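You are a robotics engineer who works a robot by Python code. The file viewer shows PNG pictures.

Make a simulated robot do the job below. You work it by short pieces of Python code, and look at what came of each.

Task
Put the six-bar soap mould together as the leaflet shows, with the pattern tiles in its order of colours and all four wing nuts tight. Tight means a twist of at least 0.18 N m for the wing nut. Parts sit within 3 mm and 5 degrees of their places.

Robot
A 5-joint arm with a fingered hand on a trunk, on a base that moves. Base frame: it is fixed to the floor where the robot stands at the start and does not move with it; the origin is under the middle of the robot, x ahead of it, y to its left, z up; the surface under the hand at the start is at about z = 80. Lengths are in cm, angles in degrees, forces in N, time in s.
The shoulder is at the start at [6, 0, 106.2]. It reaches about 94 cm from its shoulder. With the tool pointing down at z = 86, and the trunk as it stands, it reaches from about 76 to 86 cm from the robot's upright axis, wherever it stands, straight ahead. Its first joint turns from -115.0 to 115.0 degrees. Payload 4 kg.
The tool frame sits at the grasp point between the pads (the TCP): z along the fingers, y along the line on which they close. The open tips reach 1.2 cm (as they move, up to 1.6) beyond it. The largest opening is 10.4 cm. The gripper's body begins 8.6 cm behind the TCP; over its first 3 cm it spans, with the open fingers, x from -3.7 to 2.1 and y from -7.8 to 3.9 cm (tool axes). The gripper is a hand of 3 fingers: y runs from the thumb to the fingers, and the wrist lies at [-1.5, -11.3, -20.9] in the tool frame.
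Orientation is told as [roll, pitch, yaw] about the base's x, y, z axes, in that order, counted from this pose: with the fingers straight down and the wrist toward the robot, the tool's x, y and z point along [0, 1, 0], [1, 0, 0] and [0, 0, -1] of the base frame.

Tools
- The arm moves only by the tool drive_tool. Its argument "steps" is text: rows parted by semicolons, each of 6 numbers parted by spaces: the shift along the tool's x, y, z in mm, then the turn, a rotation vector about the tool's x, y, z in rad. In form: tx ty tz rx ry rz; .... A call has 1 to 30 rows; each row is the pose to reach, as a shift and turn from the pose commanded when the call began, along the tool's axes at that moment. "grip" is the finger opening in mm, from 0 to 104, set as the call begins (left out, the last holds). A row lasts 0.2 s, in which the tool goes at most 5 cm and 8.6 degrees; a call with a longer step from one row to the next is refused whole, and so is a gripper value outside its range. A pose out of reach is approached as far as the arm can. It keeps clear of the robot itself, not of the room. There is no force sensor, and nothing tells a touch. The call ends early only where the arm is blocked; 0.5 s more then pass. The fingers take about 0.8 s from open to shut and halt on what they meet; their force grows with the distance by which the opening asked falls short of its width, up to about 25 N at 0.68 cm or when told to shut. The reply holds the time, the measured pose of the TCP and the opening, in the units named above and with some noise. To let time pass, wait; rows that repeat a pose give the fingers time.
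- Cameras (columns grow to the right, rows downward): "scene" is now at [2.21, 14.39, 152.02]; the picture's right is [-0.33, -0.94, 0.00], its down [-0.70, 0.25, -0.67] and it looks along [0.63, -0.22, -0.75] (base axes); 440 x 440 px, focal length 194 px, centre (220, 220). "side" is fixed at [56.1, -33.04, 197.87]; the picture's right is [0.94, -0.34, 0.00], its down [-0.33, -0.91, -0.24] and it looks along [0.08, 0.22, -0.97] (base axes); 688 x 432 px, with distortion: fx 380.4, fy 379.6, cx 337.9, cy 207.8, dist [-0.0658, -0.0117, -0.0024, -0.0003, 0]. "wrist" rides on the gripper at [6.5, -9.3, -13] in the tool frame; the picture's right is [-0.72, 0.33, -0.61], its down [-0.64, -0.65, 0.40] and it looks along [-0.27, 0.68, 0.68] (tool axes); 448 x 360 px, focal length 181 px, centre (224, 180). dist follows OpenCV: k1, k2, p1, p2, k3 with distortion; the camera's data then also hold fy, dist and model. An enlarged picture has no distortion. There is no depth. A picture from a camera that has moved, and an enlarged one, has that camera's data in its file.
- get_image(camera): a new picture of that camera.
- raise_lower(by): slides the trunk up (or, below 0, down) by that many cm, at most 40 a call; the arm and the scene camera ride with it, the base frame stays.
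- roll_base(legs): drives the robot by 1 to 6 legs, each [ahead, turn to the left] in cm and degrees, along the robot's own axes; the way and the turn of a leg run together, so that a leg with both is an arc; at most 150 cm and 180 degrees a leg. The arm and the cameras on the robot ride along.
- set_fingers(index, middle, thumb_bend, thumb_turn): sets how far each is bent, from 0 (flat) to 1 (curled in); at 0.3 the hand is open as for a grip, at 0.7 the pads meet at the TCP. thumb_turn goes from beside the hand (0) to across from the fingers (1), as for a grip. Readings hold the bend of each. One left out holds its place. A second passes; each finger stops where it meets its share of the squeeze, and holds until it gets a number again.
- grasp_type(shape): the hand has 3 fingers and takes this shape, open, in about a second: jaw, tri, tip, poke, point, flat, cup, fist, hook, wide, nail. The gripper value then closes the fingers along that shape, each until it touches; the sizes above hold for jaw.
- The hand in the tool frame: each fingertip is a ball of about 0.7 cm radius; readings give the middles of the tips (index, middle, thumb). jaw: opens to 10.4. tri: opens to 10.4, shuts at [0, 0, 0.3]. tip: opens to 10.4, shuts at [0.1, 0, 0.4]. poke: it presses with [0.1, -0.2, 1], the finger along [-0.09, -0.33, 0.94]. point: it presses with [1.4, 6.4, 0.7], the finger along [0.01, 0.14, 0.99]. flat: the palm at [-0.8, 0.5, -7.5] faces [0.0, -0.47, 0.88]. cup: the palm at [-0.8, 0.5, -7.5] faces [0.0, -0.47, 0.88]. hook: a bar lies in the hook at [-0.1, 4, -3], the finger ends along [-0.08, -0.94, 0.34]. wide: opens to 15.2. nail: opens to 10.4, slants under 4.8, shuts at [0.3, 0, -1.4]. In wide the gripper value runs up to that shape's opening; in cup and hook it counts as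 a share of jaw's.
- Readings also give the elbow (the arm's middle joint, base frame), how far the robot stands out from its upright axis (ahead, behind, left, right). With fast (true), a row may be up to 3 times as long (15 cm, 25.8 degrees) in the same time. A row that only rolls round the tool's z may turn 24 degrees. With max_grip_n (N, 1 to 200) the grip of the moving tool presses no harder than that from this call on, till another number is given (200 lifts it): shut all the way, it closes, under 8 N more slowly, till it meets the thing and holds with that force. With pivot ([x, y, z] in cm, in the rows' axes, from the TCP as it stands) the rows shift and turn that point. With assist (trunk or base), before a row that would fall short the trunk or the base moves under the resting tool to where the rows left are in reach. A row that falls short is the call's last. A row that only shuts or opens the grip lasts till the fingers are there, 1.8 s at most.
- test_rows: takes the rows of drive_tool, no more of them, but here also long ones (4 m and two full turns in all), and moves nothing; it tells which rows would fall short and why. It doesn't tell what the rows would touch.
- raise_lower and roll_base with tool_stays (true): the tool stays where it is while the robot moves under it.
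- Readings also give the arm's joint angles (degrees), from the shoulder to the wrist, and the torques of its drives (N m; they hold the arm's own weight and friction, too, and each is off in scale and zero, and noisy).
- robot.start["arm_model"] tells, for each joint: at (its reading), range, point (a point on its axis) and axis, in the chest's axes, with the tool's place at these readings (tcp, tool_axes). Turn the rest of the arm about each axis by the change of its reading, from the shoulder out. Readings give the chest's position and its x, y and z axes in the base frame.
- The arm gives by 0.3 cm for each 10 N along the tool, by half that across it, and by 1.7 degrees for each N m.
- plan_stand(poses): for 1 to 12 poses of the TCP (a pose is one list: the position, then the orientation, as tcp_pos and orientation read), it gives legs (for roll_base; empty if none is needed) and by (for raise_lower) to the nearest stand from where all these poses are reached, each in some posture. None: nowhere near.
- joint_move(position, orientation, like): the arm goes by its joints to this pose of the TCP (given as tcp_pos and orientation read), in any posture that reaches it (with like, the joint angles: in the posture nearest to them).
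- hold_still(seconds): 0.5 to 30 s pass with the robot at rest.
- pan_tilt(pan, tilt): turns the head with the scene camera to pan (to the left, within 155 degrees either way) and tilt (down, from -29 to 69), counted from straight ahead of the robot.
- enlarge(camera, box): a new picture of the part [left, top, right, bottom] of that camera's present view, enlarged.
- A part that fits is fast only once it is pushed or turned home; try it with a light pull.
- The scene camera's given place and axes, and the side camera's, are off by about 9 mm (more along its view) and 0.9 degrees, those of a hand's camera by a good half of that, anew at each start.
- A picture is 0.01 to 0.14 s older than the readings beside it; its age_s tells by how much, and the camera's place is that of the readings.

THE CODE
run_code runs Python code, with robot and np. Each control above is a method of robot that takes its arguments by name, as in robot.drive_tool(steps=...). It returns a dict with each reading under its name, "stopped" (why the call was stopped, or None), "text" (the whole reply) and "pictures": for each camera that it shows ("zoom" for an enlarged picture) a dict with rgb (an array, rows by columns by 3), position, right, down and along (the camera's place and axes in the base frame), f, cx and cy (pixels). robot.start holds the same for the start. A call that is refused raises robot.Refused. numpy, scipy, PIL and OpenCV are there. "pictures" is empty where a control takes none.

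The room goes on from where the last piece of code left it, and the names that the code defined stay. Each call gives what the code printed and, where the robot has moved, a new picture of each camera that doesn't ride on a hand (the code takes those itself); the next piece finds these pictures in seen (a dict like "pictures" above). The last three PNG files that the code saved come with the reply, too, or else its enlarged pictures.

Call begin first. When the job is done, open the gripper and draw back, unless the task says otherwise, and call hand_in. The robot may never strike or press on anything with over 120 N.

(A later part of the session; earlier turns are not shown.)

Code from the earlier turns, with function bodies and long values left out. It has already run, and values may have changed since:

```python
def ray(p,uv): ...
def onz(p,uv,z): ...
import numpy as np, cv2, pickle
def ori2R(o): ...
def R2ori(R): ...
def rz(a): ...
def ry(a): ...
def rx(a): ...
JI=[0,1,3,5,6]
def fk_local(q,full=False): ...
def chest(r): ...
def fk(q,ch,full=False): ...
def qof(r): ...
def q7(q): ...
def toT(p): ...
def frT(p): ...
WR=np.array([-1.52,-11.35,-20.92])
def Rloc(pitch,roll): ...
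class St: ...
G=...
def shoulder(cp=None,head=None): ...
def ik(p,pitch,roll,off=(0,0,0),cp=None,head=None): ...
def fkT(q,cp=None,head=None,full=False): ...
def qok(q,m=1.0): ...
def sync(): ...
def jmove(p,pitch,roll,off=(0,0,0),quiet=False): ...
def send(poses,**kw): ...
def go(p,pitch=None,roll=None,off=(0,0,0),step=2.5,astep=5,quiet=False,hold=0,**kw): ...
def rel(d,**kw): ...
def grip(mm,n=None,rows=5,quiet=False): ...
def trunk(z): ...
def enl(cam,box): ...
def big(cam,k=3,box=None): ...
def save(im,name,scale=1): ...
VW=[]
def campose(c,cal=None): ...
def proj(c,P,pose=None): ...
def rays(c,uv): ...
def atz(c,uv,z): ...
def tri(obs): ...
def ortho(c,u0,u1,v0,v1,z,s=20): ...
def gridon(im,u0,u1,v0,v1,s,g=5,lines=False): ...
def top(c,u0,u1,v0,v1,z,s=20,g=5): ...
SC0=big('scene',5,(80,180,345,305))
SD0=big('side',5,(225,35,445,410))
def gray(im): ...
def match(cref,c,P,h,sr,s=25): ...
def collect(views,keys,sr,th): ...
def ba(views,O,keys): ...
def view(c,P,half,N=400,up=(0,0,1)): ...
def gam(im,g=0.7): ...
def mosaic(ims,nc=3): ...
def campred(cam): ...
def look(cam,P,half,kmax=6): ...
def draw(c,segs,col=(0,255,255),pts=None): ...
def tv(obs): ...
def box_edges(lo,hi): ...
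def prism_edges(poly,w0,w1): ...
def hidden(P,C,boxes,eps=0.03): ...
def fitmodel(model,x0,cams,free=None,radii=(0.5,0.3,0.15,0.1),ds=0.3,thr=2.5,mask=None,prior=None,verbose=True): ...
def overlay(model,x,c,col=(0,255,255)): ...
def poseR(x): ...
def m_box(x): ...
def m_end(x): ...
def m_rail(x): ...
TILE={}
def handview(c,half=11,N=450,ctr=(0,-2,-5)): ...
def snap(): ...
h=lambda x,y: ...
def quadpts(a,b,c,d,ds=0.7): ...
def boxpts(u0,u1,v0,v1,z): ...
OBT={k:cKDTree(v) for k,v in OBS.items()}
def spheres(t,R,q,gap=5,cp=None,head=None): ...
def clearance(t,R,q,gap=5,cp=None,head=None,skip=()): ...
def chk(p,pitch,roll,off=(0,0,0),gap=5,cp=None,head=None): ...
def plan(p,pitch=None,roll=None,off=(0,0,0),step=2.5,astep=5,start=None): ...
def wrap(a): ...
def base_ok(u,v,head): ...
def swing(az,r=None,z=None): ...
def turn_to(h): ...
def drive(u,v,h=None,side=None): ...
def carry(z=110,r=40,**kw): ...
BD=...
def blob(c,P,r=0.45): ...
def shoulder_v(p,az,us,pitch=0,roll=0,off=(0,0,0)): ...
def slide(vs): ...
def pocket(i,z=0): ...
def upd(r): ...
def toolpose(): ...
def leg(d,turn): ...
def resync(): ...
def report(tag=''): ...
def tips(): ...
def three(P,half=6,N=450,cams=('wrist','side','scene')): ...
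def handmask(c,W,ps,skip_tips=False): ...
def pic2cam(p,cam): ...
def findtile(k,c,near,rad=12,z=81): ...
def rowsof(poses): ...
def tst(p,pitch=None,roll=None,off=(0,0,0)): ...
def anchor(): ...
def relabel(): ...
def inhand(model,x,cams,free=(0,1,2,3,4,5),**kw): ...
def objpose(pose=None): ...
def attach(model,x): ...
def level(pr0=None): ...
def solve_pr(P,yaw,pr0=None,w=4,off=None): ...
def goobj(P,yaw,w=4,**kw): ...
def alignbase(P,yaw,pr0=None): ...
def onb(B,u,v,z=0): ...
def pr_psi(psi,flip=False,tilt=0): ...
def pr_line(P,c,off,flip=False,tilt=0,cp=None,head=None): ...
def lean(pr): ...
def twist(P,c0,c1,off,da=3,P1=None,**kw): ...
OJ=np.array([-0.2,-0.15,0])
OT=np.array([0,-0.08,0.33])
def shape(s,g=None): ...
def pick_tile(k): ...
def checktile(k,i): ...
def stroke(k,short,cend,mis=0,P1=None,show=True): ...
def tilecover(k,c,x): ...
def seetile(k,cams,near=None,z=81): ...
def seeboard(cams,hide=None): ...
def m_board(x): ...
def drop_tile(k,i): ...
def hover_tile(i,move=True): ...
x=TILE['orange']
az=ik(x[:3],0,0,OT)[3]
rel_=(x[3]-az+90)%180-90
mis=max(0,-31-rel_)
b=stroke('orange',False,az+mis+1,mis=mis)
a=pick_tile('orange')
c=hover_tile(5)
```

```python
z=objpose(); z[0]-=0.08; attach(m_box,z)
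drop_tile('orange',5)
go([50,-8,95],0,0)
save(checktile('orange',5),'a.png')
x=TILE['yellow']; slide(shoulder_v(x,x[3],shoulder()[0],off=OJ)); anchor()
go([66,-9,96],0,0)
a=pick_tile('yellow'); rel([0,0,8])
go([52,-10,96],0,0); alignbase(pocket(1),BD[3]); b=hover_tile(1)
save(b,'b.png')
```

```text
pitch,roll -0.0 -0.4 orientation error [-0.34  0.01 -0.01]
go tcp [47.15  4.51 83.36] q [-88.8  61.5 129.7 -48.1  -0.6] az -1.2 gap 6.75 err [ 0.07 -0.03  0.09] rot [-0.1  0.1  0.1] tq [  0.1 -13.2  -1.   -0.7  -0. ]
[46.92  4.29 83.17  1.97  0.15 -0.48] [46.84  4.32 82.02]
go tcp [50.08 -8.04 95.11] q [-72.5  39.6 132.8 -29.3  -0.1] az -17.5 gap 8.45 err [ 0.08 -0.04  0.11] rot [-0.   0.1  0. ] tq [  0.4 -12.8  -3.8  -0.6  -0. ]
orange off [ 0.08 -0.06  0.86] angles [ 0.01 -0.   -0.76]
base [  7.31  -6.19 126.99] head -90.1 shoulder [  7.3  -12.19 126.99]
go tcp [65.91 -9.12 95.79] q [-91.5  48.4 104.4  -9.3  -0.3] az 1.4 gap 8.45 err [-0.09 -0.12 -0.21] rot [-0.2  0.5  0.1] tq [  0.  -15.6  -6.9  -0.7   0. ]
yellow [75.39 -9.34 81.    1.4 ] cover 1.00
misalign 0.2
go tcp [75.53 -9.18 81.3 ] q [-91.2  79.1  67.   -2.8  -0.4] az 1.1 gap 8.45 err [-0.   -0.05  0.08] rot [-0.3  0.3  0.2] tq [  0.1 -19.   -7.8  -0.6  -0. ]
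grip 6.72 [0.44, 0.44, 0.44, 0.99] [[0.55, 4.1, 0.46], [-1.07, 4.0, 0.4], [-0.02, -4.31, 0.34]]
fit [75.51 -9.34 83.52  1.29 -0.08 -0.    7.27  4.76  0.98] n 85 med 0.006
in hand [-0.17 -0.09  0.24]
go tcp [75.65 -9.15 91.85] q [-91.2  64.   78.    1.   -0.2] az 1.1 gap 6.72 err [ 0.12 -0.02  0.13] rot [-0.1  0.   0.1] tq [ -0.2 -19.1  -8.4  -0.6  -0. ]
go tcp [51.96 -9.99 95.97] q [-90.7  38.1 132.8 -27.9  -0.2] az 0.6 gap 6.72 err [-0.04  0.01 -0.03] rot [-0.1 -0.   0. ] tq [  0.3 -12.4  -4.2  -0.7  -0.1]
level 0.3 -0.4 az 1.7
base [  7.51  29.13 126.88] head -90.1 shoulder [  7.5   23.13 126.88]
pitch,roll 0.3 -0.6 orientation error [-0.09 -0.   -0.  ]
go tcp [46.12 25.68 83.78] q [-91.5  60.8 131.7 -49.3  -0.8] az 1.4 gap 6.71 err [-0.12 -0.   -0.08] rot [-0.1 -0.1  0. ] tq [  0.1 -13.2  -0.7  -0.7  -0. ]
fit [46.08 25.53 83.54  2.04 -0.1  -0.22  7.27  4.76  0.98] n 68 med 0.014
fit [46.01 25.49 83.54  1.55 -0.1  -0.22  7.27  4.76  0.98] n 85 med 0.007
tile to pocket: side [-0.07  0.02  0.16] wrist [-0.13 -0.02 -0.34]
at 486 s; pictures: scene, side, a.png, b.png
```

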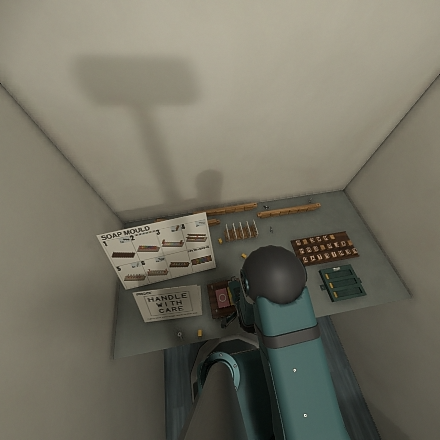

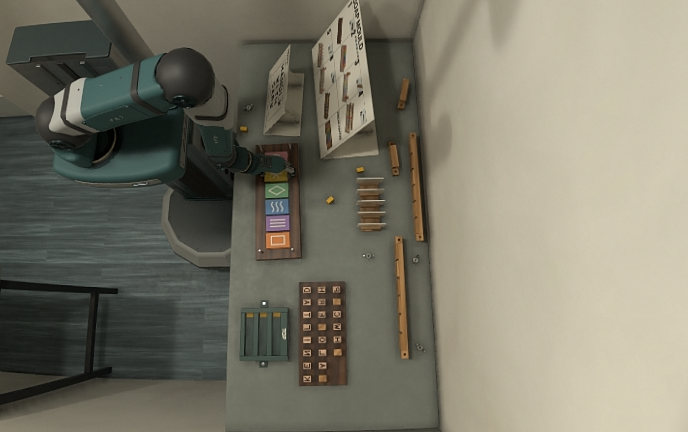

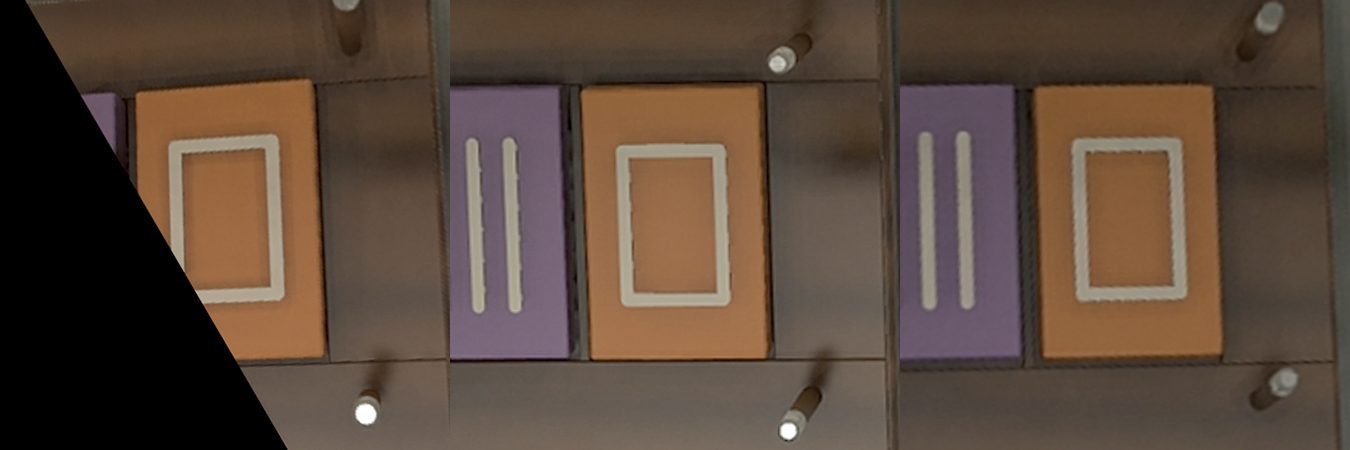

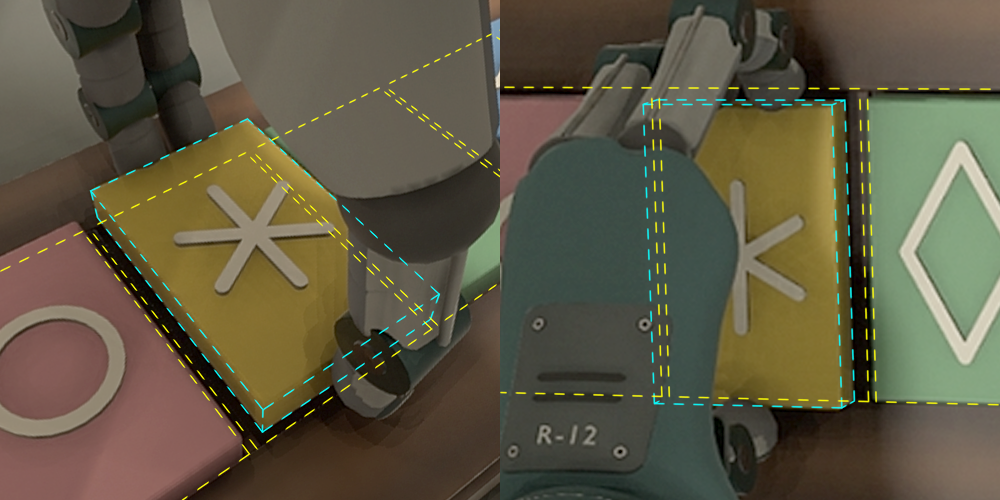

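```python
drop_tile('yellow',1)
shape('flat')
TV=[]
go([52,20,93],0,0); TV.append(big('wrist',3,(0,100,300,360)))
go([52,6,93],0,0); TV.append(big('wrist',3,(0,100,300,360)))
go([52,-4,93],0,0); TV.append(big('wrist',3,(0,100,300,360)))
go([62,14,95],10,0); go([58,14,94],37,-90); TV.append(big('wrist',3,(0,60,330,360)))
go([58,-15,100],10,0)
TV.append(big('side',6,(250,140,305,262))); TV.append(look('scene',BD[:3],20))
order=['pink','yellow','green','blue','purple','orange']
for i,k in enumerate(order):
    y=fitmodel(m_box,[*pocket(i,0.85),BD[3],0,0,7.27,4.76,0.01],TV,free=[0,1,2,3,4,5],thr=1.2,radii=(0.2,0.12,0.08),mask=handmask,verbose=False)
    print(k,'off',(y[:3]-pocket(i))@rz(BD[3]),'angles',y[3:6]-[BD[3],0,0])
save(gam(np.vstack([view(TV[-2],BD[:3],19,(1400,420),up=(1,0,0))['rgb'],view(TV[3],BD[:3],22,(1400,420),up=(0,0,1))['rgb']])),'a.png')
```

```text
pitch,roll 0.3 -0.7 orientation error [-0.17 -0.   -0.01]
go tcp [46.23 25.74 83.37] q [-91.5  61.6 131.1 -49.6  -0.8] az 1.4 gap 6.71 err [0.03 0.07 0.04] rot [-0.  -0.2 -0.1] tq [  0.1 -13.3  -0.7  -0.8   0. ]
[46.18 25.57 83.12  1.8  -0.2  -0.22] [46.15 25.51 82.02]
go tcp [52.09 20.15 92.97] q [-84.   43.7 130.6 -31.1   0.2] az -6.1 gap 0.01 err [ 0.09  0.15 -0.03] rot [ 0.1  0.2 -0.3] tq [  0.3 -12.7  -3.4  -0.8  -0. ]
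go tcp [52.08  6.18 93.08] q [-67.2  44.9 125.  -26.6   0. ] az -22.9 gap 0.01 err [0.08 0.18 0.08] rot [0.1 0.3 0. ] tq [  0.4 -14.1  -3.8  -0.8  -0. ]
go tcp [51.98 -3.81 93.09] q [-57.   47.4 116.7 -20.9   0.1] az -33.1 gap 0.01 err [-0.02  0.19  0.09] rot [ 0.2  0.1 -0.1] tq [  0.3 -14.5  -4.7  -0.8  -0. ]
go tcp [61.94 14.03 95.16] q [-78.8  47.4 104.1   1.6  -0.1] az -11.3 gap 0.01 err [-0.06  0.03  0.16] rot [-0.   0.1 -0.1] tq [ -0.2 -15.6  -6.9  -0.5  -0.1]
go tcp [58.02 14.14 94.03] q [-83.7  52.9  91.9  35.4 -90.3] az -6.4 gap 0.01 err [0.02 0.14 0.03] rot [0.  0.2 0.2] tq [  0.1 -17.1  -6.1  -0.   -0. ]
go tcp [ 57.89 -14.91 100.09] q [-51.5  50.4  85.7  17.2   0. ] az -38.6 gap 0.01 err [-0.11  0.09  0.09] rot [ 0.2  0.2 -0.1] tq [  0.1 -18.1  -8.1  -0.6  -0.1]
pink off [-0.05  0.    0.86] angles [ 0.73  0.41 -0.04]
yellow off [-0.06  0.03  0.84] angles [0.08 0.46 0.18]
green off [ 0.02 -0.04  0.82] angles [-0.3   0.88  0.17]
blue off [-0.   -0.04  0.78] angles [ 0.31  0.63 -0.37]
purple off [ 0.1  -0.    0.74] angles [ 0.05 -0.04 -0.69]
orange off [ 0.06 -0.05  0.76] angles [ 0.14 -0.08 -0.8 ]
at 510 s; pictures: scene, side, a.png
```

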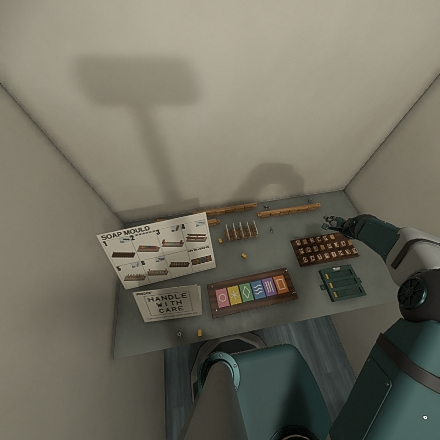

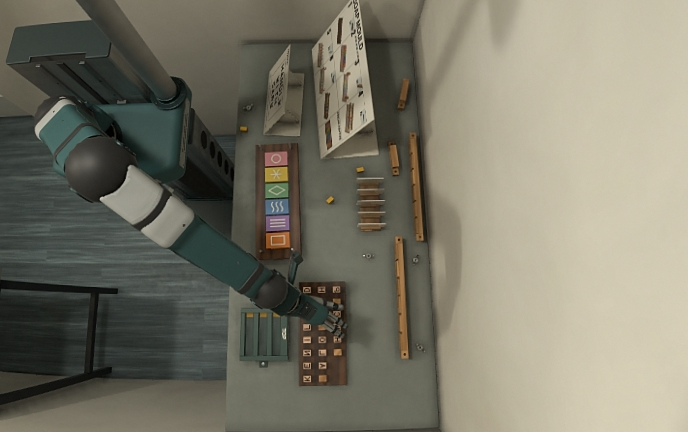

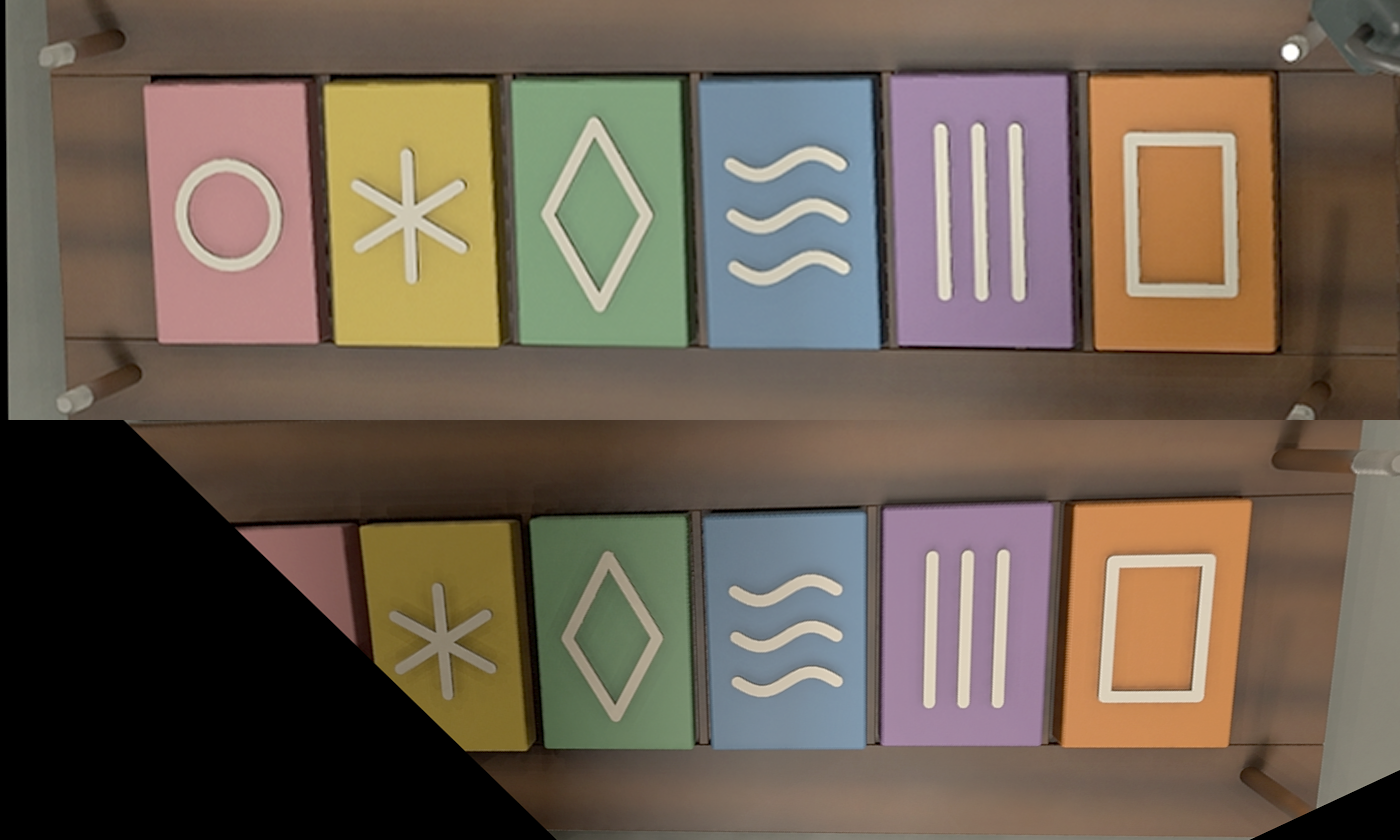

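```python
S=look('side',[87,43,82],20)
EA=fitmodel(m_end,[84.07,30.98,83.5,4.67,0,0,2,11.6,3.5,2.09,1.75],[S],free=[0,1,3])
EB=fitmodel(m_end,[88.8,54.9,83.5,-13.3,0,0,2,11.6,3.5,2.09,1.75],[S,SD0],free=[0,1,3])
save(gam(overlay(m_end,EA,overlay(m_end,EB,view(S,[87,43,82],20,(1100,450),up=(1,0,0))))['rgb']),'a.png')
OW=np.array([-0.2,-0.05,0.35])
def scan(x,Ss,zs,tilts,miss,dzs,gap=3.4,along=0,top=8):
    out=[]; P=x[:3]+rz(x[3])@np.array([0,along,-1.0])
    for S_ in Ss:
        for z in zs:
            cp=np.array([S_[0]-6,S_[1],z])
            for tl in tilts:
                for mis in miss:
                    try: pi,ro,psi=pr_line(P,x[3]+mis,OW,False,tl,cp,0)
                    except Exception: continue
                    if abs(psi)>40: continue
                    m=(99,'')
                    for dz in dzs:
                        t,R,q,az=ik(P+[0,0,dz],pi,ro,OW,cp,0)
                        if not qok(q,3): m=(-99,'reach'); break
                        o=clearance(t,R,q,gap,cp,0); k=min(o,key=o.get); m=min(m,(o[k],k))
                    out.append((round(m[0],2),m[1],S_,z,tl,mis,round(az,1),round(psi,1),{k:round(float(v),1) for k,v in o.items() if v<4}))
    out.sort(key=lambda a:-a[0])
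    for o in out[:top]: print(o)
print('A'); scan(EA,[(14,-15),(14,-5),(20,-10),(14,5),(25,-10),(30,-10)],[112,122],[0,10],[0],[0,4],along=-1.0)
print('B'); scan(EB,[(32,42),(32,30),(32,20),(26,44)],[118,126,134,142],[0,10,18],[0,10],[0,4],top=12)
```

```text
fit [84.03 30.98 83.5   4.66  0.    0.    2.   11.6   3.5   2.09  1.75] n 175 med 0.011
fit [ 88.83  54.51  83.5  -12.97   0.     0.     2.    11.6    3.5    2.09   1.75] n 346 med 0.020
A
Traceback (most recent call last):
  File "code52", line 24, in <module>
    print('A'); scan(EA,[(14,-15),(14,-5),(20,-10),(14,5),(25,-10),(30,-10)],[112,122],[0,10],[0],[0,4],along=-1.0)
                ~~~~^^^^^^^^^^^^^^^^^^^^^^^^^^^^^^^^^^^^^^^^^^^^^^^^^^^^^^^^^^^^^^^^^^^^^^^^^^^^^^^^^^^^^^^^^^^^^^^
  File "code52", line 21, in scan
    out.append((round(m[0],2),m[1],S_,z,tl,mis,round(az,1),round(psi,1),{k:round(float(v),1) for k,v in o.items() if v<4}))
                                                                                                        ^
UnboundLocalError: cannot access local variable 'o' where it is not associated with a value
at 510 s; pictures: a.png
```

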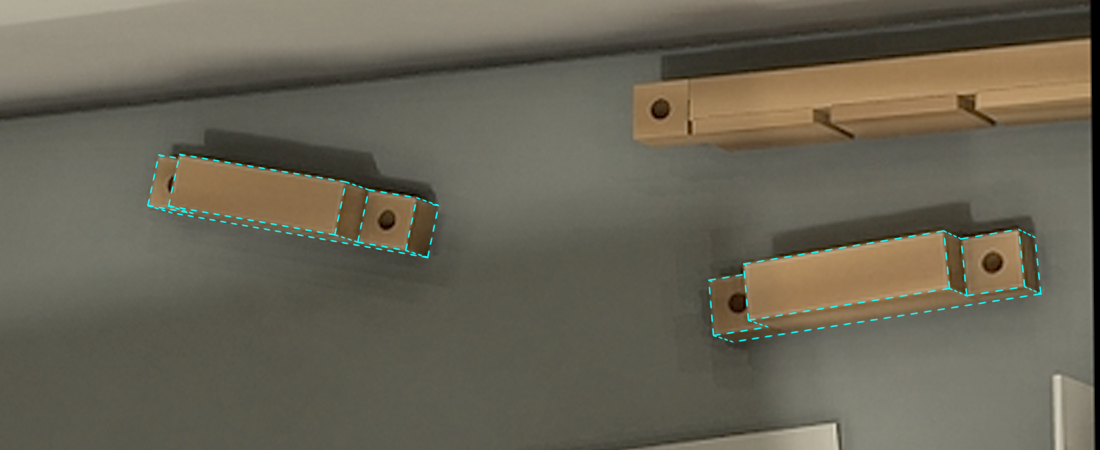

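```python
def scan(x,Ss,zs,tilts,miss,dzs,gap=3.4,along=0,top=8,depth=1.0):
    out=[]; P=x[:3]+rz(x[3])@np.array([0,along,-depth])
    for S_ in Ss:
        for z in zs:
            cp=np.array([S_[0]-6,S_[1],z])
            for tl in tilts:
                for mis in miss:
                    pi,ro,psi=pr_line(P,x[3]+mis,OW,False,tl,cp,0)
                    if abs(psi)>40: continue
                    oo={}
                    for dz in dzs:
                        t,R,q,az=ik(P+[0,0,dz],pi,ro,OW,cp,0)
                        if not qok(q,3): oo=None; break
                        o=clearance(t,R,q,gap,cp,0); oo={k:min(v,oo.get(k,99)) for k,v in o.items()}
                    if oo: out.append((round(float(min(oo.values())),2),S_,z,tl,mis,round(float(az),1),round(float(psi),1),{k:round(float(v),1) for k,v in oo.items() if v<5}))
    out.sort(key=lambda a:-a[0])
    for o in out[:top]: print(o)
print('A'); scan(EA,[(14,-15),(14,-5),(20,-10),(14,5),(25,-10),(30,-10),(30,0)],[112,122],[0,10],[0],[0,4,8],along=-1.0,top=14)
print('B'); scan(EB,[(32,42),(32,30),(32,20),(26,44)],[118,126,134,142],[0,10,18],[0,10],[0,4],top=14)
```

```text
A
(0.33, (30, -10), 112, 0, 0, 33.6, -29.0, {'leaflet': 0.3, 'rack': 3.3, 'back': 4.6})
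(0.33, (30, -10), 122, 0, 0, 33.6, -29.0, {'leaflet': 0.3, 'rack': 3.3, 'back': 4.6})
(-0.16, (30, -10), 112, 10, 0, 33.6, -29.0, {'leaflet': -0.2, 'rack': 4.4, 'back': 3.8})
(-0.16, (30, -10), 122, 10, 0, 33.6, -29.0, {'leaflet': -0.2, 'rack': 4.4, 'back': 3.8})
(-0.25, (25, -10), 112, 0, 0, 31.5, -26.8, {'leaflet': -0.2, 'rack': 3.5, 'back': 4.6})
(-0.25, (25, -10), 122, 0, 0, 31.5, -26.8, {'leaflet': -0.2, 'rack': 3.5, 'back': 4.6})
(-0.36, (25, -10), 112, 10, 0, 31.5, -26.8, {'leaflet': -0.4, 'rack': 4.5, 'back': 3.8})
(-0.36, (25, -10), 122, 10, 0, 31.5, -26.8, {'leaflet': -0.4, 'rack': 4.5, 'back': 3.8})
(-0.47, (20, -10), 112, 10, 0, 29.6, -24.9, {'leaflet': -0.5, 'rack': 4.7, 'back': 3.8})
(-0.47, (20, -10), 122, 10, 0, 29.6, -24.9, {'leaflet': -0.5, 'rack': 4.7, 'back': 3.8})
(-0.58, (30, 0), 112, 10, 0, 26.3, -21.6, {'leaflet': -0.6, 'rack': 4.9, 'back': 3.8})
(-0.58, (30, 0), 122, 10, 0, 26.3, -21.6, {'leaflet': -0.6, 'rack': 4.9, 'back': 3.8})
(-0.63, (14, -5), 112, 10, 0, 24.5, -19.8, {'leaflet': -0.6, 'back': 3.8})
(-0.71, (20, -10), 112, 0, 0, 29.6, -24.9, {'leaflet': -0.7, 'rack': 3.7, 'back': 4.6})
B
(-0.24, (32, 42), 126, 10, 0, 9.5, -22.5, {'leaflet': -0.0, 'back': -0.2})
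(-0.24, (32, 42), 134, 10, 0, 9.5, -22.5, {'leaflet': 0.1, 'back': -0.2})
(-0.24, (32, 42), 142, 10, 0, 9.5, -22.5, {'leaflet': 0.1, 'back': -0.2})
(-0.27, (26, 44), 134, 10, 0, 7.0, -20.0, {'leaflet': -0.3, 'back': -0.3})
(-0.33, (32, 42), 118, 10, 0, 9.5, -22.5, {'leaflet': -0.3, 'back': -0.2})
(-0.35, (26, 44), 126, 10, 0, 7.0, -20.0, {'leaflet': -0.4, 'back': -0.3})
(-0.4, (26, 44), 142, 10, 0, 7.0, -20.0, {'leaflet': -0.4, 'back': -0.3})
(-0.65, (32, 30), 118, 10, 10, 20.5, -23.5, {'leaflet': -0.2, 'back': -0.6})
(-0.65, (32, 30), 126, 10, 10, 20.5, -23.5, {'leaflet': 0.3, 'back': -0.6})
(-0.65, (32, 30), 134, 10, 10, 20.5, -23.5, {'leaflet': 0.5, 'back': -0.6})
(-0.65, (32, 30), 142, 10, 10, 20.5, -23.5, {'leaflet': 0.4, 'back': -0.6})
(-0.73, (26, 44), 118, 10, 0, 7.0, -20.0, {'leaflet': -0.7, 'back': -0.3})
(-0.74, (32, 42), 118, 10, 10, 10.1, -13.1, {'leaflet': 0.8, 'back': -0.7})
(-0.74, (32, 42), 126, 10, 10, 10.1, -13.1, {'leaflet': 1.1, 'back': -0.7})
at 510 s; pictures: none, as the robot has not moved
```

```python
S1=enl('side',(390,0,450,60)); S2=look('scene',[94,-51,88],14); 
V=[view(S1,[94,77,88],12,450),view(SC0,[94,77,88],12,450) ,view(look('scene',[94,77,110],14),[94,77,112],12,450),view(VW[3],[94,-51,84],12,450),view(VW[7],[94,-51,84],12,450),view(S2,[94,-51,84],12,450)]
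V=[draw(v,[((94,y,80),(94,y,84)),((94,y,92),(94,y,96)),((94,y,116),(94,y,120))]) for v,y in zip(V,[77,77,77,-51,-51,-51])]
save(gam(mosaic(V)),'a.png')
```

```text
at 510 s; pictures: a.png
```

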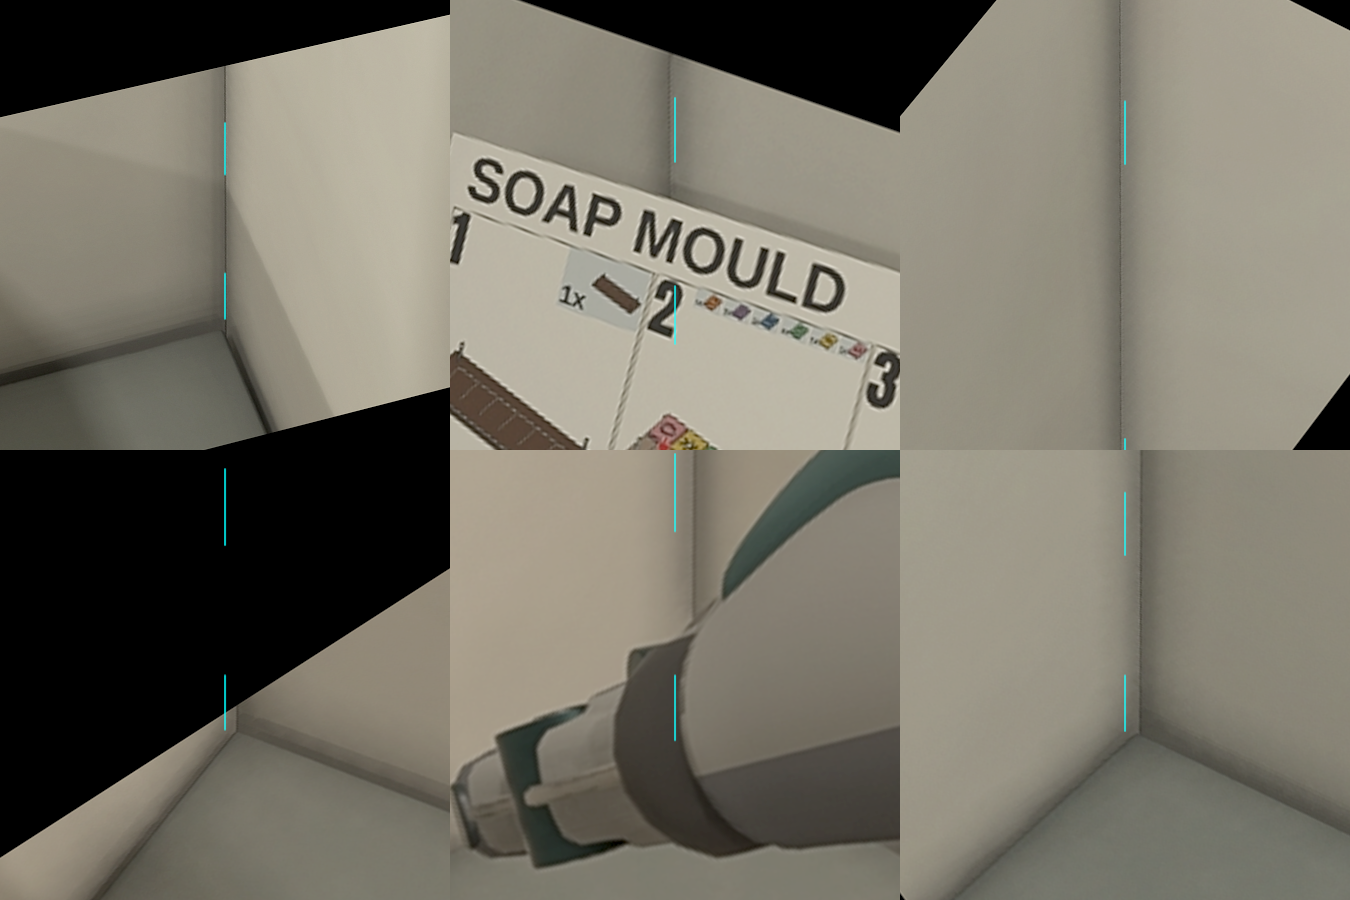

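```python
lib = r'''
BODY=[((-.2,2.3,-8.6),1.8),((-1,0,-10),2.7),((-1.2,-3,-11.5),3.1),((-1.5,-6,-14),3.7),((-1.5,-8.5,-17),3.9),((6.9,-10,-13.8),2.4),((3.5,-8.5,-14.5),1.4),(tuple(WR),4.6),((0,-3.3,-8),2)]
def fingers(sh,gap):
    g=gap/2+.7; L=[]
    def fing(x,ex): return [((x,g,.35),.75),((x,g*.85+1.05+ex*.5,-1.5),.9),((x,g*.45+2.85+ex,-3.6),.95),((x,g*.22+2.9+ex*.5,-6),1.0)]
    th=[((0,-g,.3),.85),((0,-g*.85-1.1,-2.1),.9),((0,-g*.5-2.6,-5.5),1.2)]
    cur=[((-1,3.2,-3.4),.95),((-1,.4,-3.4),.9),((-1,-.4,-4.8),.8)]
    if sh=='point': L=[((1.4,6.4,0),.75),((1.3,6.1,-2),.9),((1.2,5.4,-4.3),.95),((1.1,4.3,-6.3),1)]+cur+[((1,0,-3.8),.9),((.5,-2,-2.8),.9),((0,-3.8,-5.3),1.2)]
    elif sh in('tip','nail'): L=fing(.3,0)+th+cur
    elif sh=='poke': L=fing(.3,0)+cur+[((1,0,-3.8),.9),((.5,-2,-2.8),.9),((0,-3.8,-5.3),1.2)]
    elif sh in('flat','cup'): L=[((1,10,-2),1),((-1,10.5,-2),1),((0,6.5,-5),1.8),((4,0,-2),1.2),((2,-3,-5),1.4)]
    else: L=fing(.65,0)+fing(-1.1,.55)+th
    return L
def clearance(t,R,q,gap=5,cp=None,head=None,skip=(),sh=None):
    F=fingers(sh or G.r['shape'],gap); L=F+BODY
    P=[t+R@np.array(p) for p,r in L]; r=[r for p,r in L]
    _,_,S,E,W=fkT(q,cp,head,True)
    for s in np.linspace(.1,1,10): P.append(W+(E-W)*s); r.append(4.3+2.5*s)
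    P=np.array(P); r=np.array(r); o={}
    for k,T in OBT.items():
        if k not in skip: o[k]=(T.query(P)[0]-r).min()
    o['back']=(94.1-P[:,0]-r).min(); o['left']=(77-P[:,1]-r).min(); o['right']=(P[:,1]+51.5-r).min()
    o['table']=(P[len(F):,2]-r[len(F):]-80).min()
    return o
def chk(p,pitch,roll,off=(0,0,0),gap=5,cp=None,head=None,sh=None):
    t,R,q,az=ik(p,pitch,roll,off,cp,head)
    if not np.all(np.isfinite(q)): print('out of reach'); return
    o=clearance(t,R,q,gap,cp,head,sh=sh); print('q',np.round(q,1),'ok' if qok(q) else 'LIMIT','az %.1f'%az,{k:round(float(v),1) for k,v in o.items() if v<6})
def holes(x,top=False): return [x[:3]+poseR(x)@np.array([0,s*(x[7]/2-1.05),0 if top else -1.75]) for s in(1,-1)]
'''
open('lib22.py','w').write(lib); exec(lib)
OP=np.array([1.4,6.4,0.0]); cp=np.array([25,26,132.])
hA=holes(EA)[1]+[0,0,.6]; hB=holes(EB)[1]+[0,0,.6]; print(hA,hB)
for P in (hA,hA+[0,0,6],[85,12,82.4],hB,hB+[0,0,5],[85.5,40,82.4],[85.5,40,88],[85.2,28,82.4],[85.2,28,88],[85.2,20,88]):
    print(np.round(P,1),end=' '); chk(P,32,0,OP,1,cp,0,'point')
```

```text
[84.42 26.24 82.35] [87.77 49.88 82.35]
[84.4 26.2 82.4] q [ 2.9 68.2 90.3 16.5  0. ] ok az -2.9 {'leaflet': 1.8, 'rack': 2.0}
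[84.4 26.2 88.4] q [ 2.9 59.3 95.9 19.8  0. ] ok az -2.9 {'leaflet': 1.3, 'rack': 5.1}
[85.  12.  82.4] q [17.5 70.2 84.5 20.3  0. ] ok az -17.5 {'rack': 2.0}
[87.8 49.9 82.4] q [-20.1  76.7  67.7  30.6   0. ] ok az 20.1 {'leaflet': 4.4, 'back': 2.9}
[87.8 49.9 87.4] q [-20.1  69.4  73.3  32.3   0. ] ok az 20.1 {'leaflet': 3.6, 'back': 2.9}
[85.5 40.  82.4] q [-11.4  70.6  83.2  21.1   0. ] ok az 11.4 {'leaflet': 2.3, 'back': 5.4}
[85.5 40.  88. ] q [-11.4  62.4  88.6  23.9   0. ] ok az 11.4 {'leaflet': 1.6, 'back': 5.4}
[85.2 28.  82.4] q [ 1.  68.8 88.4 17.8  0. ] ok az -1.0 {'leaflet': 2.4, 'rack': 3.1}
[85.2 28.  88. ] q [ 1.  60.5 93.6 20.8  0. ] ok az -1.0 {'leaflet': 1.7}
[85.2 20.  88. ] q [ 9.4 60.8 92.9 21.3  0. ] ok az -9.4 {'leaflet': 5.2, 'rack': 4.9}
at 510 s; pictures: none, as the robot has not moved
```

```python
shape('point')
go([50,10,112],10,0); trunk(134); anchor()
go([50,15,118],10,0)
drive(25,26,0); anchor(); print(G.r['fingertips'],G.r['stands out'])
upd(robot.pan_tilt(pan=-10,tilt=50))
OP=np.array(G.r['fingertips'][0]); print(OP)
go([80,12,105],38,0,OP); go([85,18,88],38,0,OP); relabel(); go(hA+[0,0,2.0],38,0,OP)
C,V=three(hA,6); save(gam(mosaic(V)),'a.png'); print(tips()[0],G.r['fingertips'])
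```

```text
go tcp [ 50.    10.08 112.04] q [-70.8  12.6 127.1  13.   -0.1] az -19.3 gap 9.59 err [0.   0.08 0.04] rot [-0.1 -0.3 -0.1] tq [-0.1 -9.2 -7.9 -0.6  0. ]
go tcp [ 49.95  14.84 118.1 ] q [-76.8  12.6 129.5  11.   -0.4] az -13.3 gap 9.59 err [-0.05 -0.16  0.1 ] rot [-0.2  0.1  0. ] tq [-0.2 -8.9 -7.6 -0.6  0. ]
base [ 25.17  26.06 134.05] head 0.2 shoulder [ 31.17  26.08 134.05]
[[1.36, 6.26, 0.03], [-0.98, -0.65, -5.66], [1.87, 3.16, -2.79]] [53.7, 28.6, 32.6, 32.6]
[1.36 6.26 0.03]
go tcp [ 74.96  12.33 108.83] q [ 19.4  40.  101.2  39.6   0.3] az -19.3 gap 9.59 err [ 0.05 -0.02 -0.05] rot [-0.1 -0.2 -0.2] tq [ -0.4 -14.5  -7.5   0.   -0.1]
go tcp [79.85 17.61 91.8 ] q [11.7 66.4 83.8 30.9  0.1] az -11.6 gap 9.59 err [-0.06 -0.04 -0.07] rot [ 0.   0.1 -0.1] tq [ -0.2 -17.4  -6.1  -0.   -0.1]
go tcp [79.62 25.22 88.31] q [ 2.9 70.6 82.7 27.8  0.1] az -2.8 gap 9.59 err [0.18 0.08 0.08] rot [-0.   0.1  0.1] tq [  0.2 -18.3  -5.3  -0.1  -0. ]
[84.59 26.33 84.42] [[1.36, 6.26, 0.03], [-0.98, -0.65, -5.66], [1.87, 3.16, -2.79]]
at 540 s; pictures: scene, side, a.png
```

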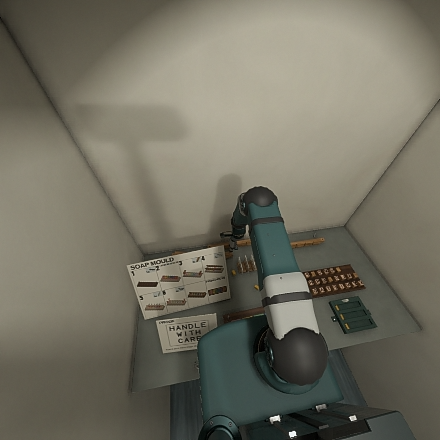

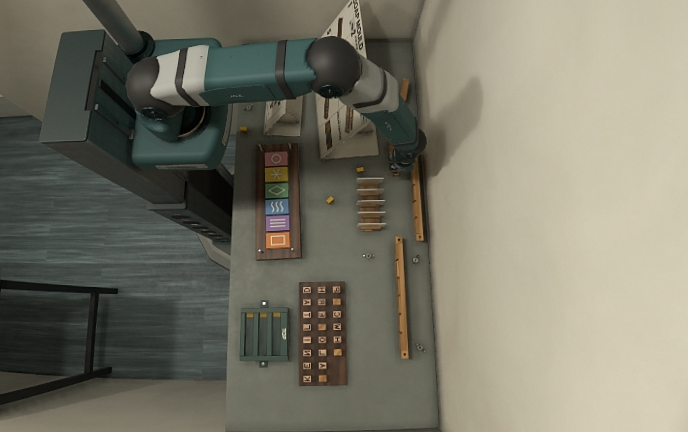

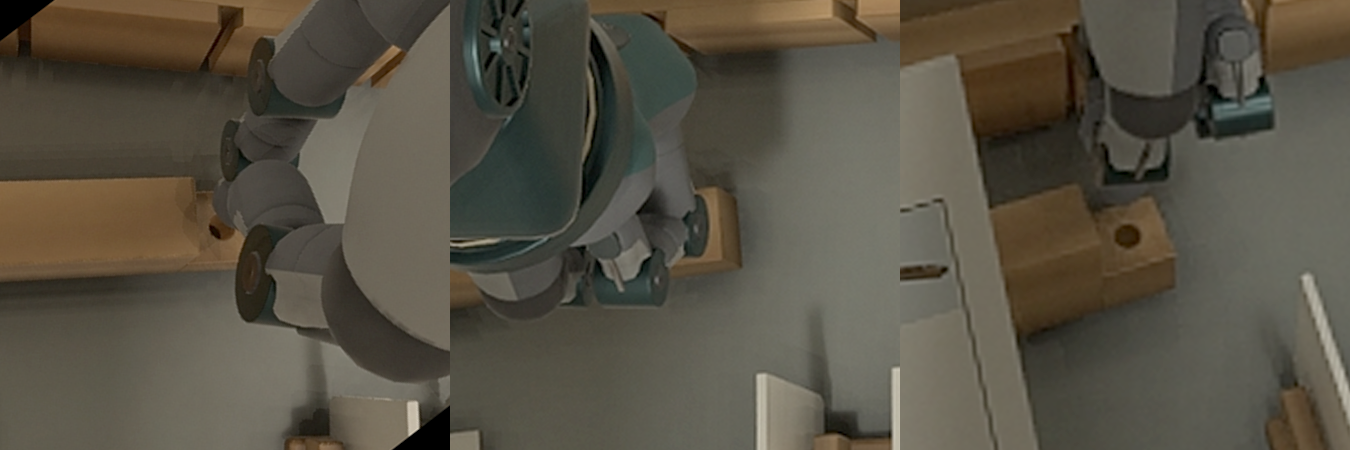

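```python
lib = r'''
def tq(): return np.array(G.r['joint torques'])[JI]
def jac(off):
    q=G.q.astype(float); f=lambda q:(lambda t,R:t+R@np.array(off))(*fkT(q)); J=np.zeros((3,5))
    for i in range(5):
        d=np.zeros(5); d[i]=.1; J[:,i]=(f(q+d)-f(q-d))/np.radians(.2)/100
    return J
def fz(t0,off):
    J=jac(off)[2]; w=np.array([0,1,1.5,3,0.]); return -float((J*w*w)@(tq()-t0)/((J*w*w)@J))
def feel(P,zmin,off,F=3,dz=0.1,verbose=True):
    """down in steps from P till the torques show F newtons"""
    P=np.array(P,float); go(P+[0,0,.3],off=off,quiet=True,step=.6); go(P,off=off,quiet=True,step=.15); t0=tq(); z=P[2]; out=[]
    while z>zmin+1e-6:
        z-=dz; go([P[0],P[1],z],off=off,quiet=True); f=fz(t0,off); t,R=toolpose(); out.append((round(z,2),round(f,1),round((t+R@np.array(off))[2]-z,2)))
        if f>F: break
    if verbose: print([tuple(map(float,o)) for o in out])
    G.t0=t0; return z,f
'''
open('lib23.py','w').write(lib); exec(lib)
relabel()
z,f=feel([hA[0]-.05,hA[1]-.05,83.0],82.0,OP,F=3.0); print(G.r['fingertips'][0])
C,V=three(hA,4); save(gam(mosaic(V)),'a.png')
```

```text
[(82.9, 0.5, 0.03), (82.8, 0.9, 0.02), (82.7, 0.3, 0.01), (82.6, 0.2, -0.01), (82.5, 3.4, 0.05)]
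[1.42, 6.25, 0.03]
at 544 s; pictures: scene, side, a.png
```

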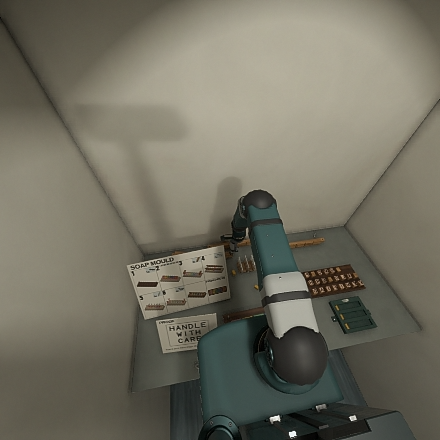

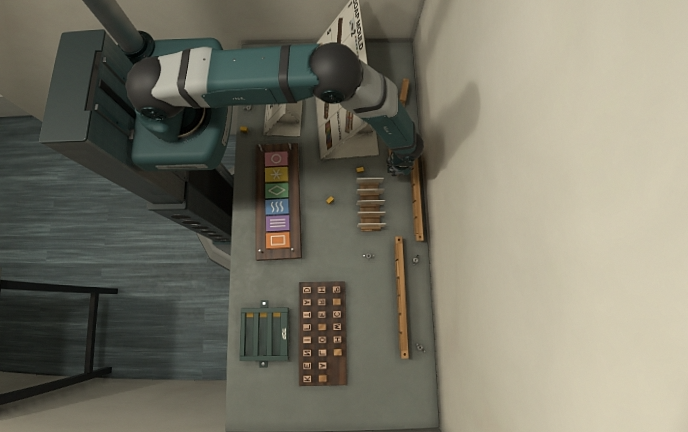

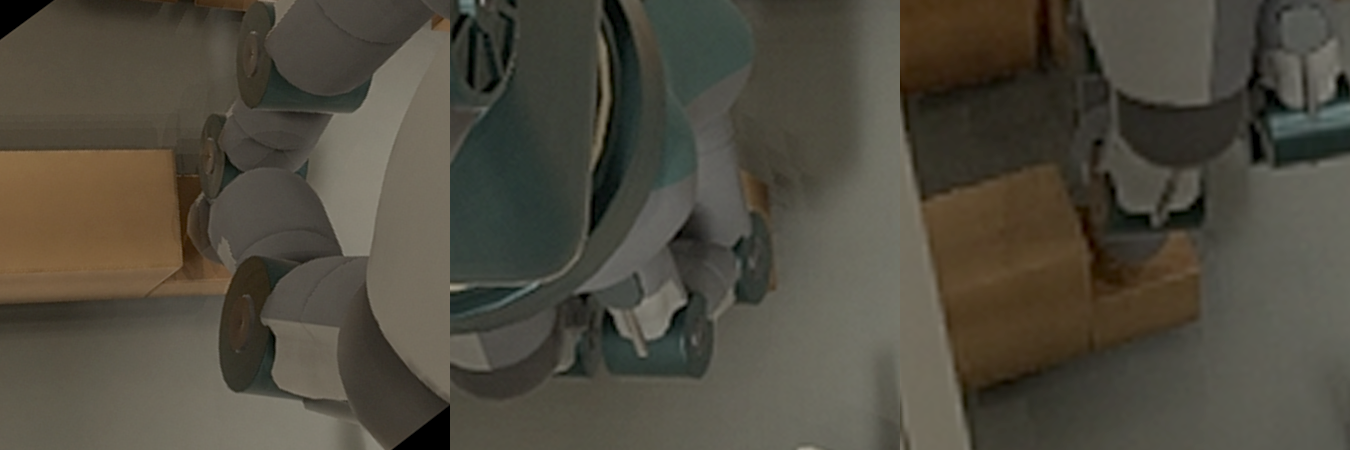

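```python
go([hA[0]+.1,hA[1]-3,82.47],off=OP,step=0.4); print(fz(G.t0,OP),G.r['fingertips'][0])
C,V=three(EA[:3]+[0,-4,-1],8); save(gam(mosaic(V)),'a.png')
y=EA.copy(); y[1]-=2.9; y[0]+=.15
y=fitmodel(m_end,y,C[:1],free=[0,1,3],mask=handmask)
```

```text
go tcp [79.34 22.41 86.36] q [ 6.3 73.3 81.2 26.3 -0.1] az -6.2 gap 9.59 err [-0.15 -0.    0.01] rot [-0.  -0.2  0.1] tq [  0.1 -18.3  -5.2  -0.1  -0. ]
0.30625620154865285 [1.45, 6.3, -0.03]
fit [84.33 27.98 83.5   4.54  0.    0.    2.   11.6   3.5   2.09  1.75] n 81 med 0.005
at 546 s; pictures: scene, side, a.png
```

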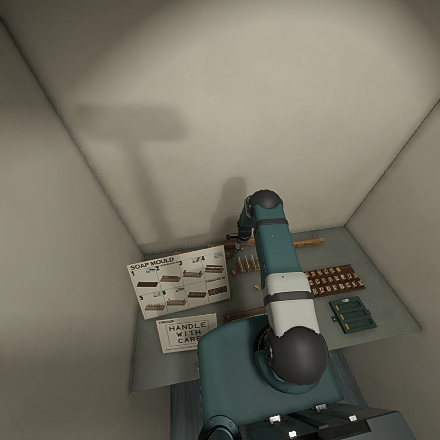

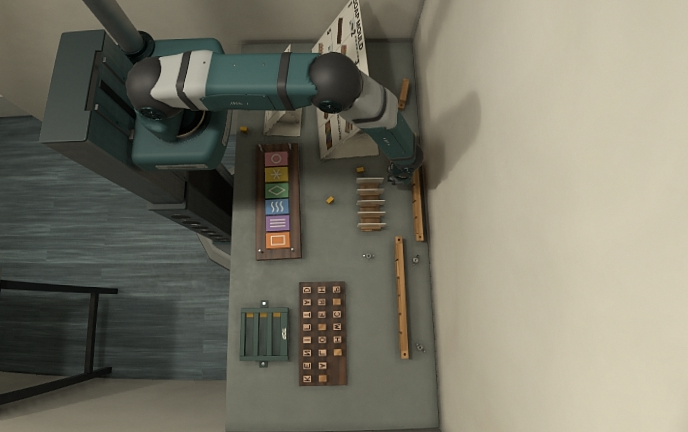

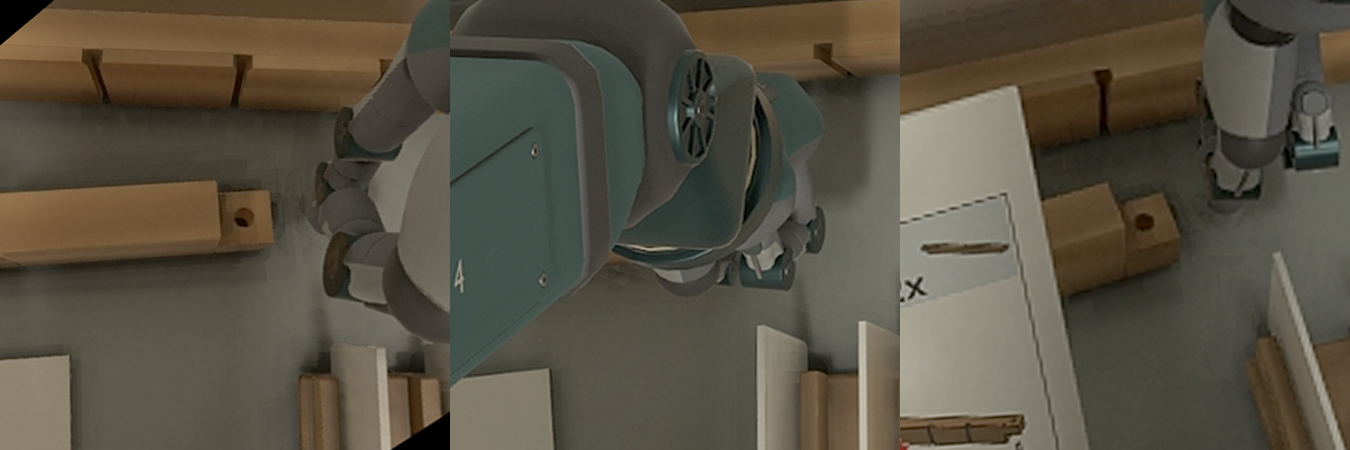

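```python
lib = r'''
def endpush(x,side=1,gap=0.0,z=81.05): 
    p=x[:3]+rz(x[3])@np.array([0,side*(x[7]/2+.7+gap),0]); return np.array([p[0],p[1],z])
def seeend(x,cams,rad=0.6,model=None):
    return fitmodel(model or m_end,x,cams,free=[0,1,3],mask=handmask,radii=(rad,.3,.15,.1),thr=1.8)
'''
open('lib24.py','w').write(lib); exec(lib)
go([84.5,23.2,86],off=OP); P=endpush(EA,1,0.9); print(P)
go([P[0]+.5,P[1],85.6],40,0,OP); go(P,off=OP,step=1)
C,V=three(EA[:3]+[0,0,-1],9); EA=seeend(EA,C)
d=rz(EA[3])@np.array([0,-1,0]); P=endpush(EA,1,0); relabel()
go(P+d*6,off=OP,step=0.5)
y=EA.copy(); y[:3]+=d*6
C,V=three(y[:3]+[0,0,-1],9); y=seeend(y,C); save(gam(mosaic([overlay(m_end,y,v) for v in V])),'a.png')
```

```text
go tcp [79.36 22.42 89.94] q [ 6.3 67.9 85.2 27.6 -0.1] az -6.2 gap 9.59 err [-0.11  0.04  0.07] rot [-0.  -0.3  0.1] tq [  0.  -17.3  -6.1  -0.   -0. ]
[83.43 38.35 81.05]
go tcp [79.34 36.28 89.66] q [-10.   70.4  79.8  32.8   0.1] az 10.1 gap 9.59 err [-0.13  0.1   0.02] rot [-0. -0. -0.] tq [  0.  -18.6  -5.8  -0.1  -0.1]
go tcp [78.84 36.2  85.09] q [-10.   76.8  75.7  30.5   0.1] az 10.1 gap 9.59 err [-0.13  0.02 -0.01] rot [-0.  -0.  -0.1] tq [  0.3 -18.6  -5.4  -0.1  -0.1]
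fit [84.03 30.97 83.5   4.56  0.    0.    2.   11.6   3.5   2.09  1.75] n 285 med 0.014
go tcp [79.25 29.83 85.07] q [-2.5 76.4 76.9 29.8 -0.1] az 2.6 gap 9.59 err [-0.04 -0.05 -0.03] rot [-0.   0.1  0. ] tq [ -0.  -17.8  -6.    0.   -0.1]
fit [84.44 24.96 83.5   3.48  0.    0.    2.   11.6   3.5   2.09  1.75] n 300 med 0.016
at 553 s; pictures: scene, side, a.png
```

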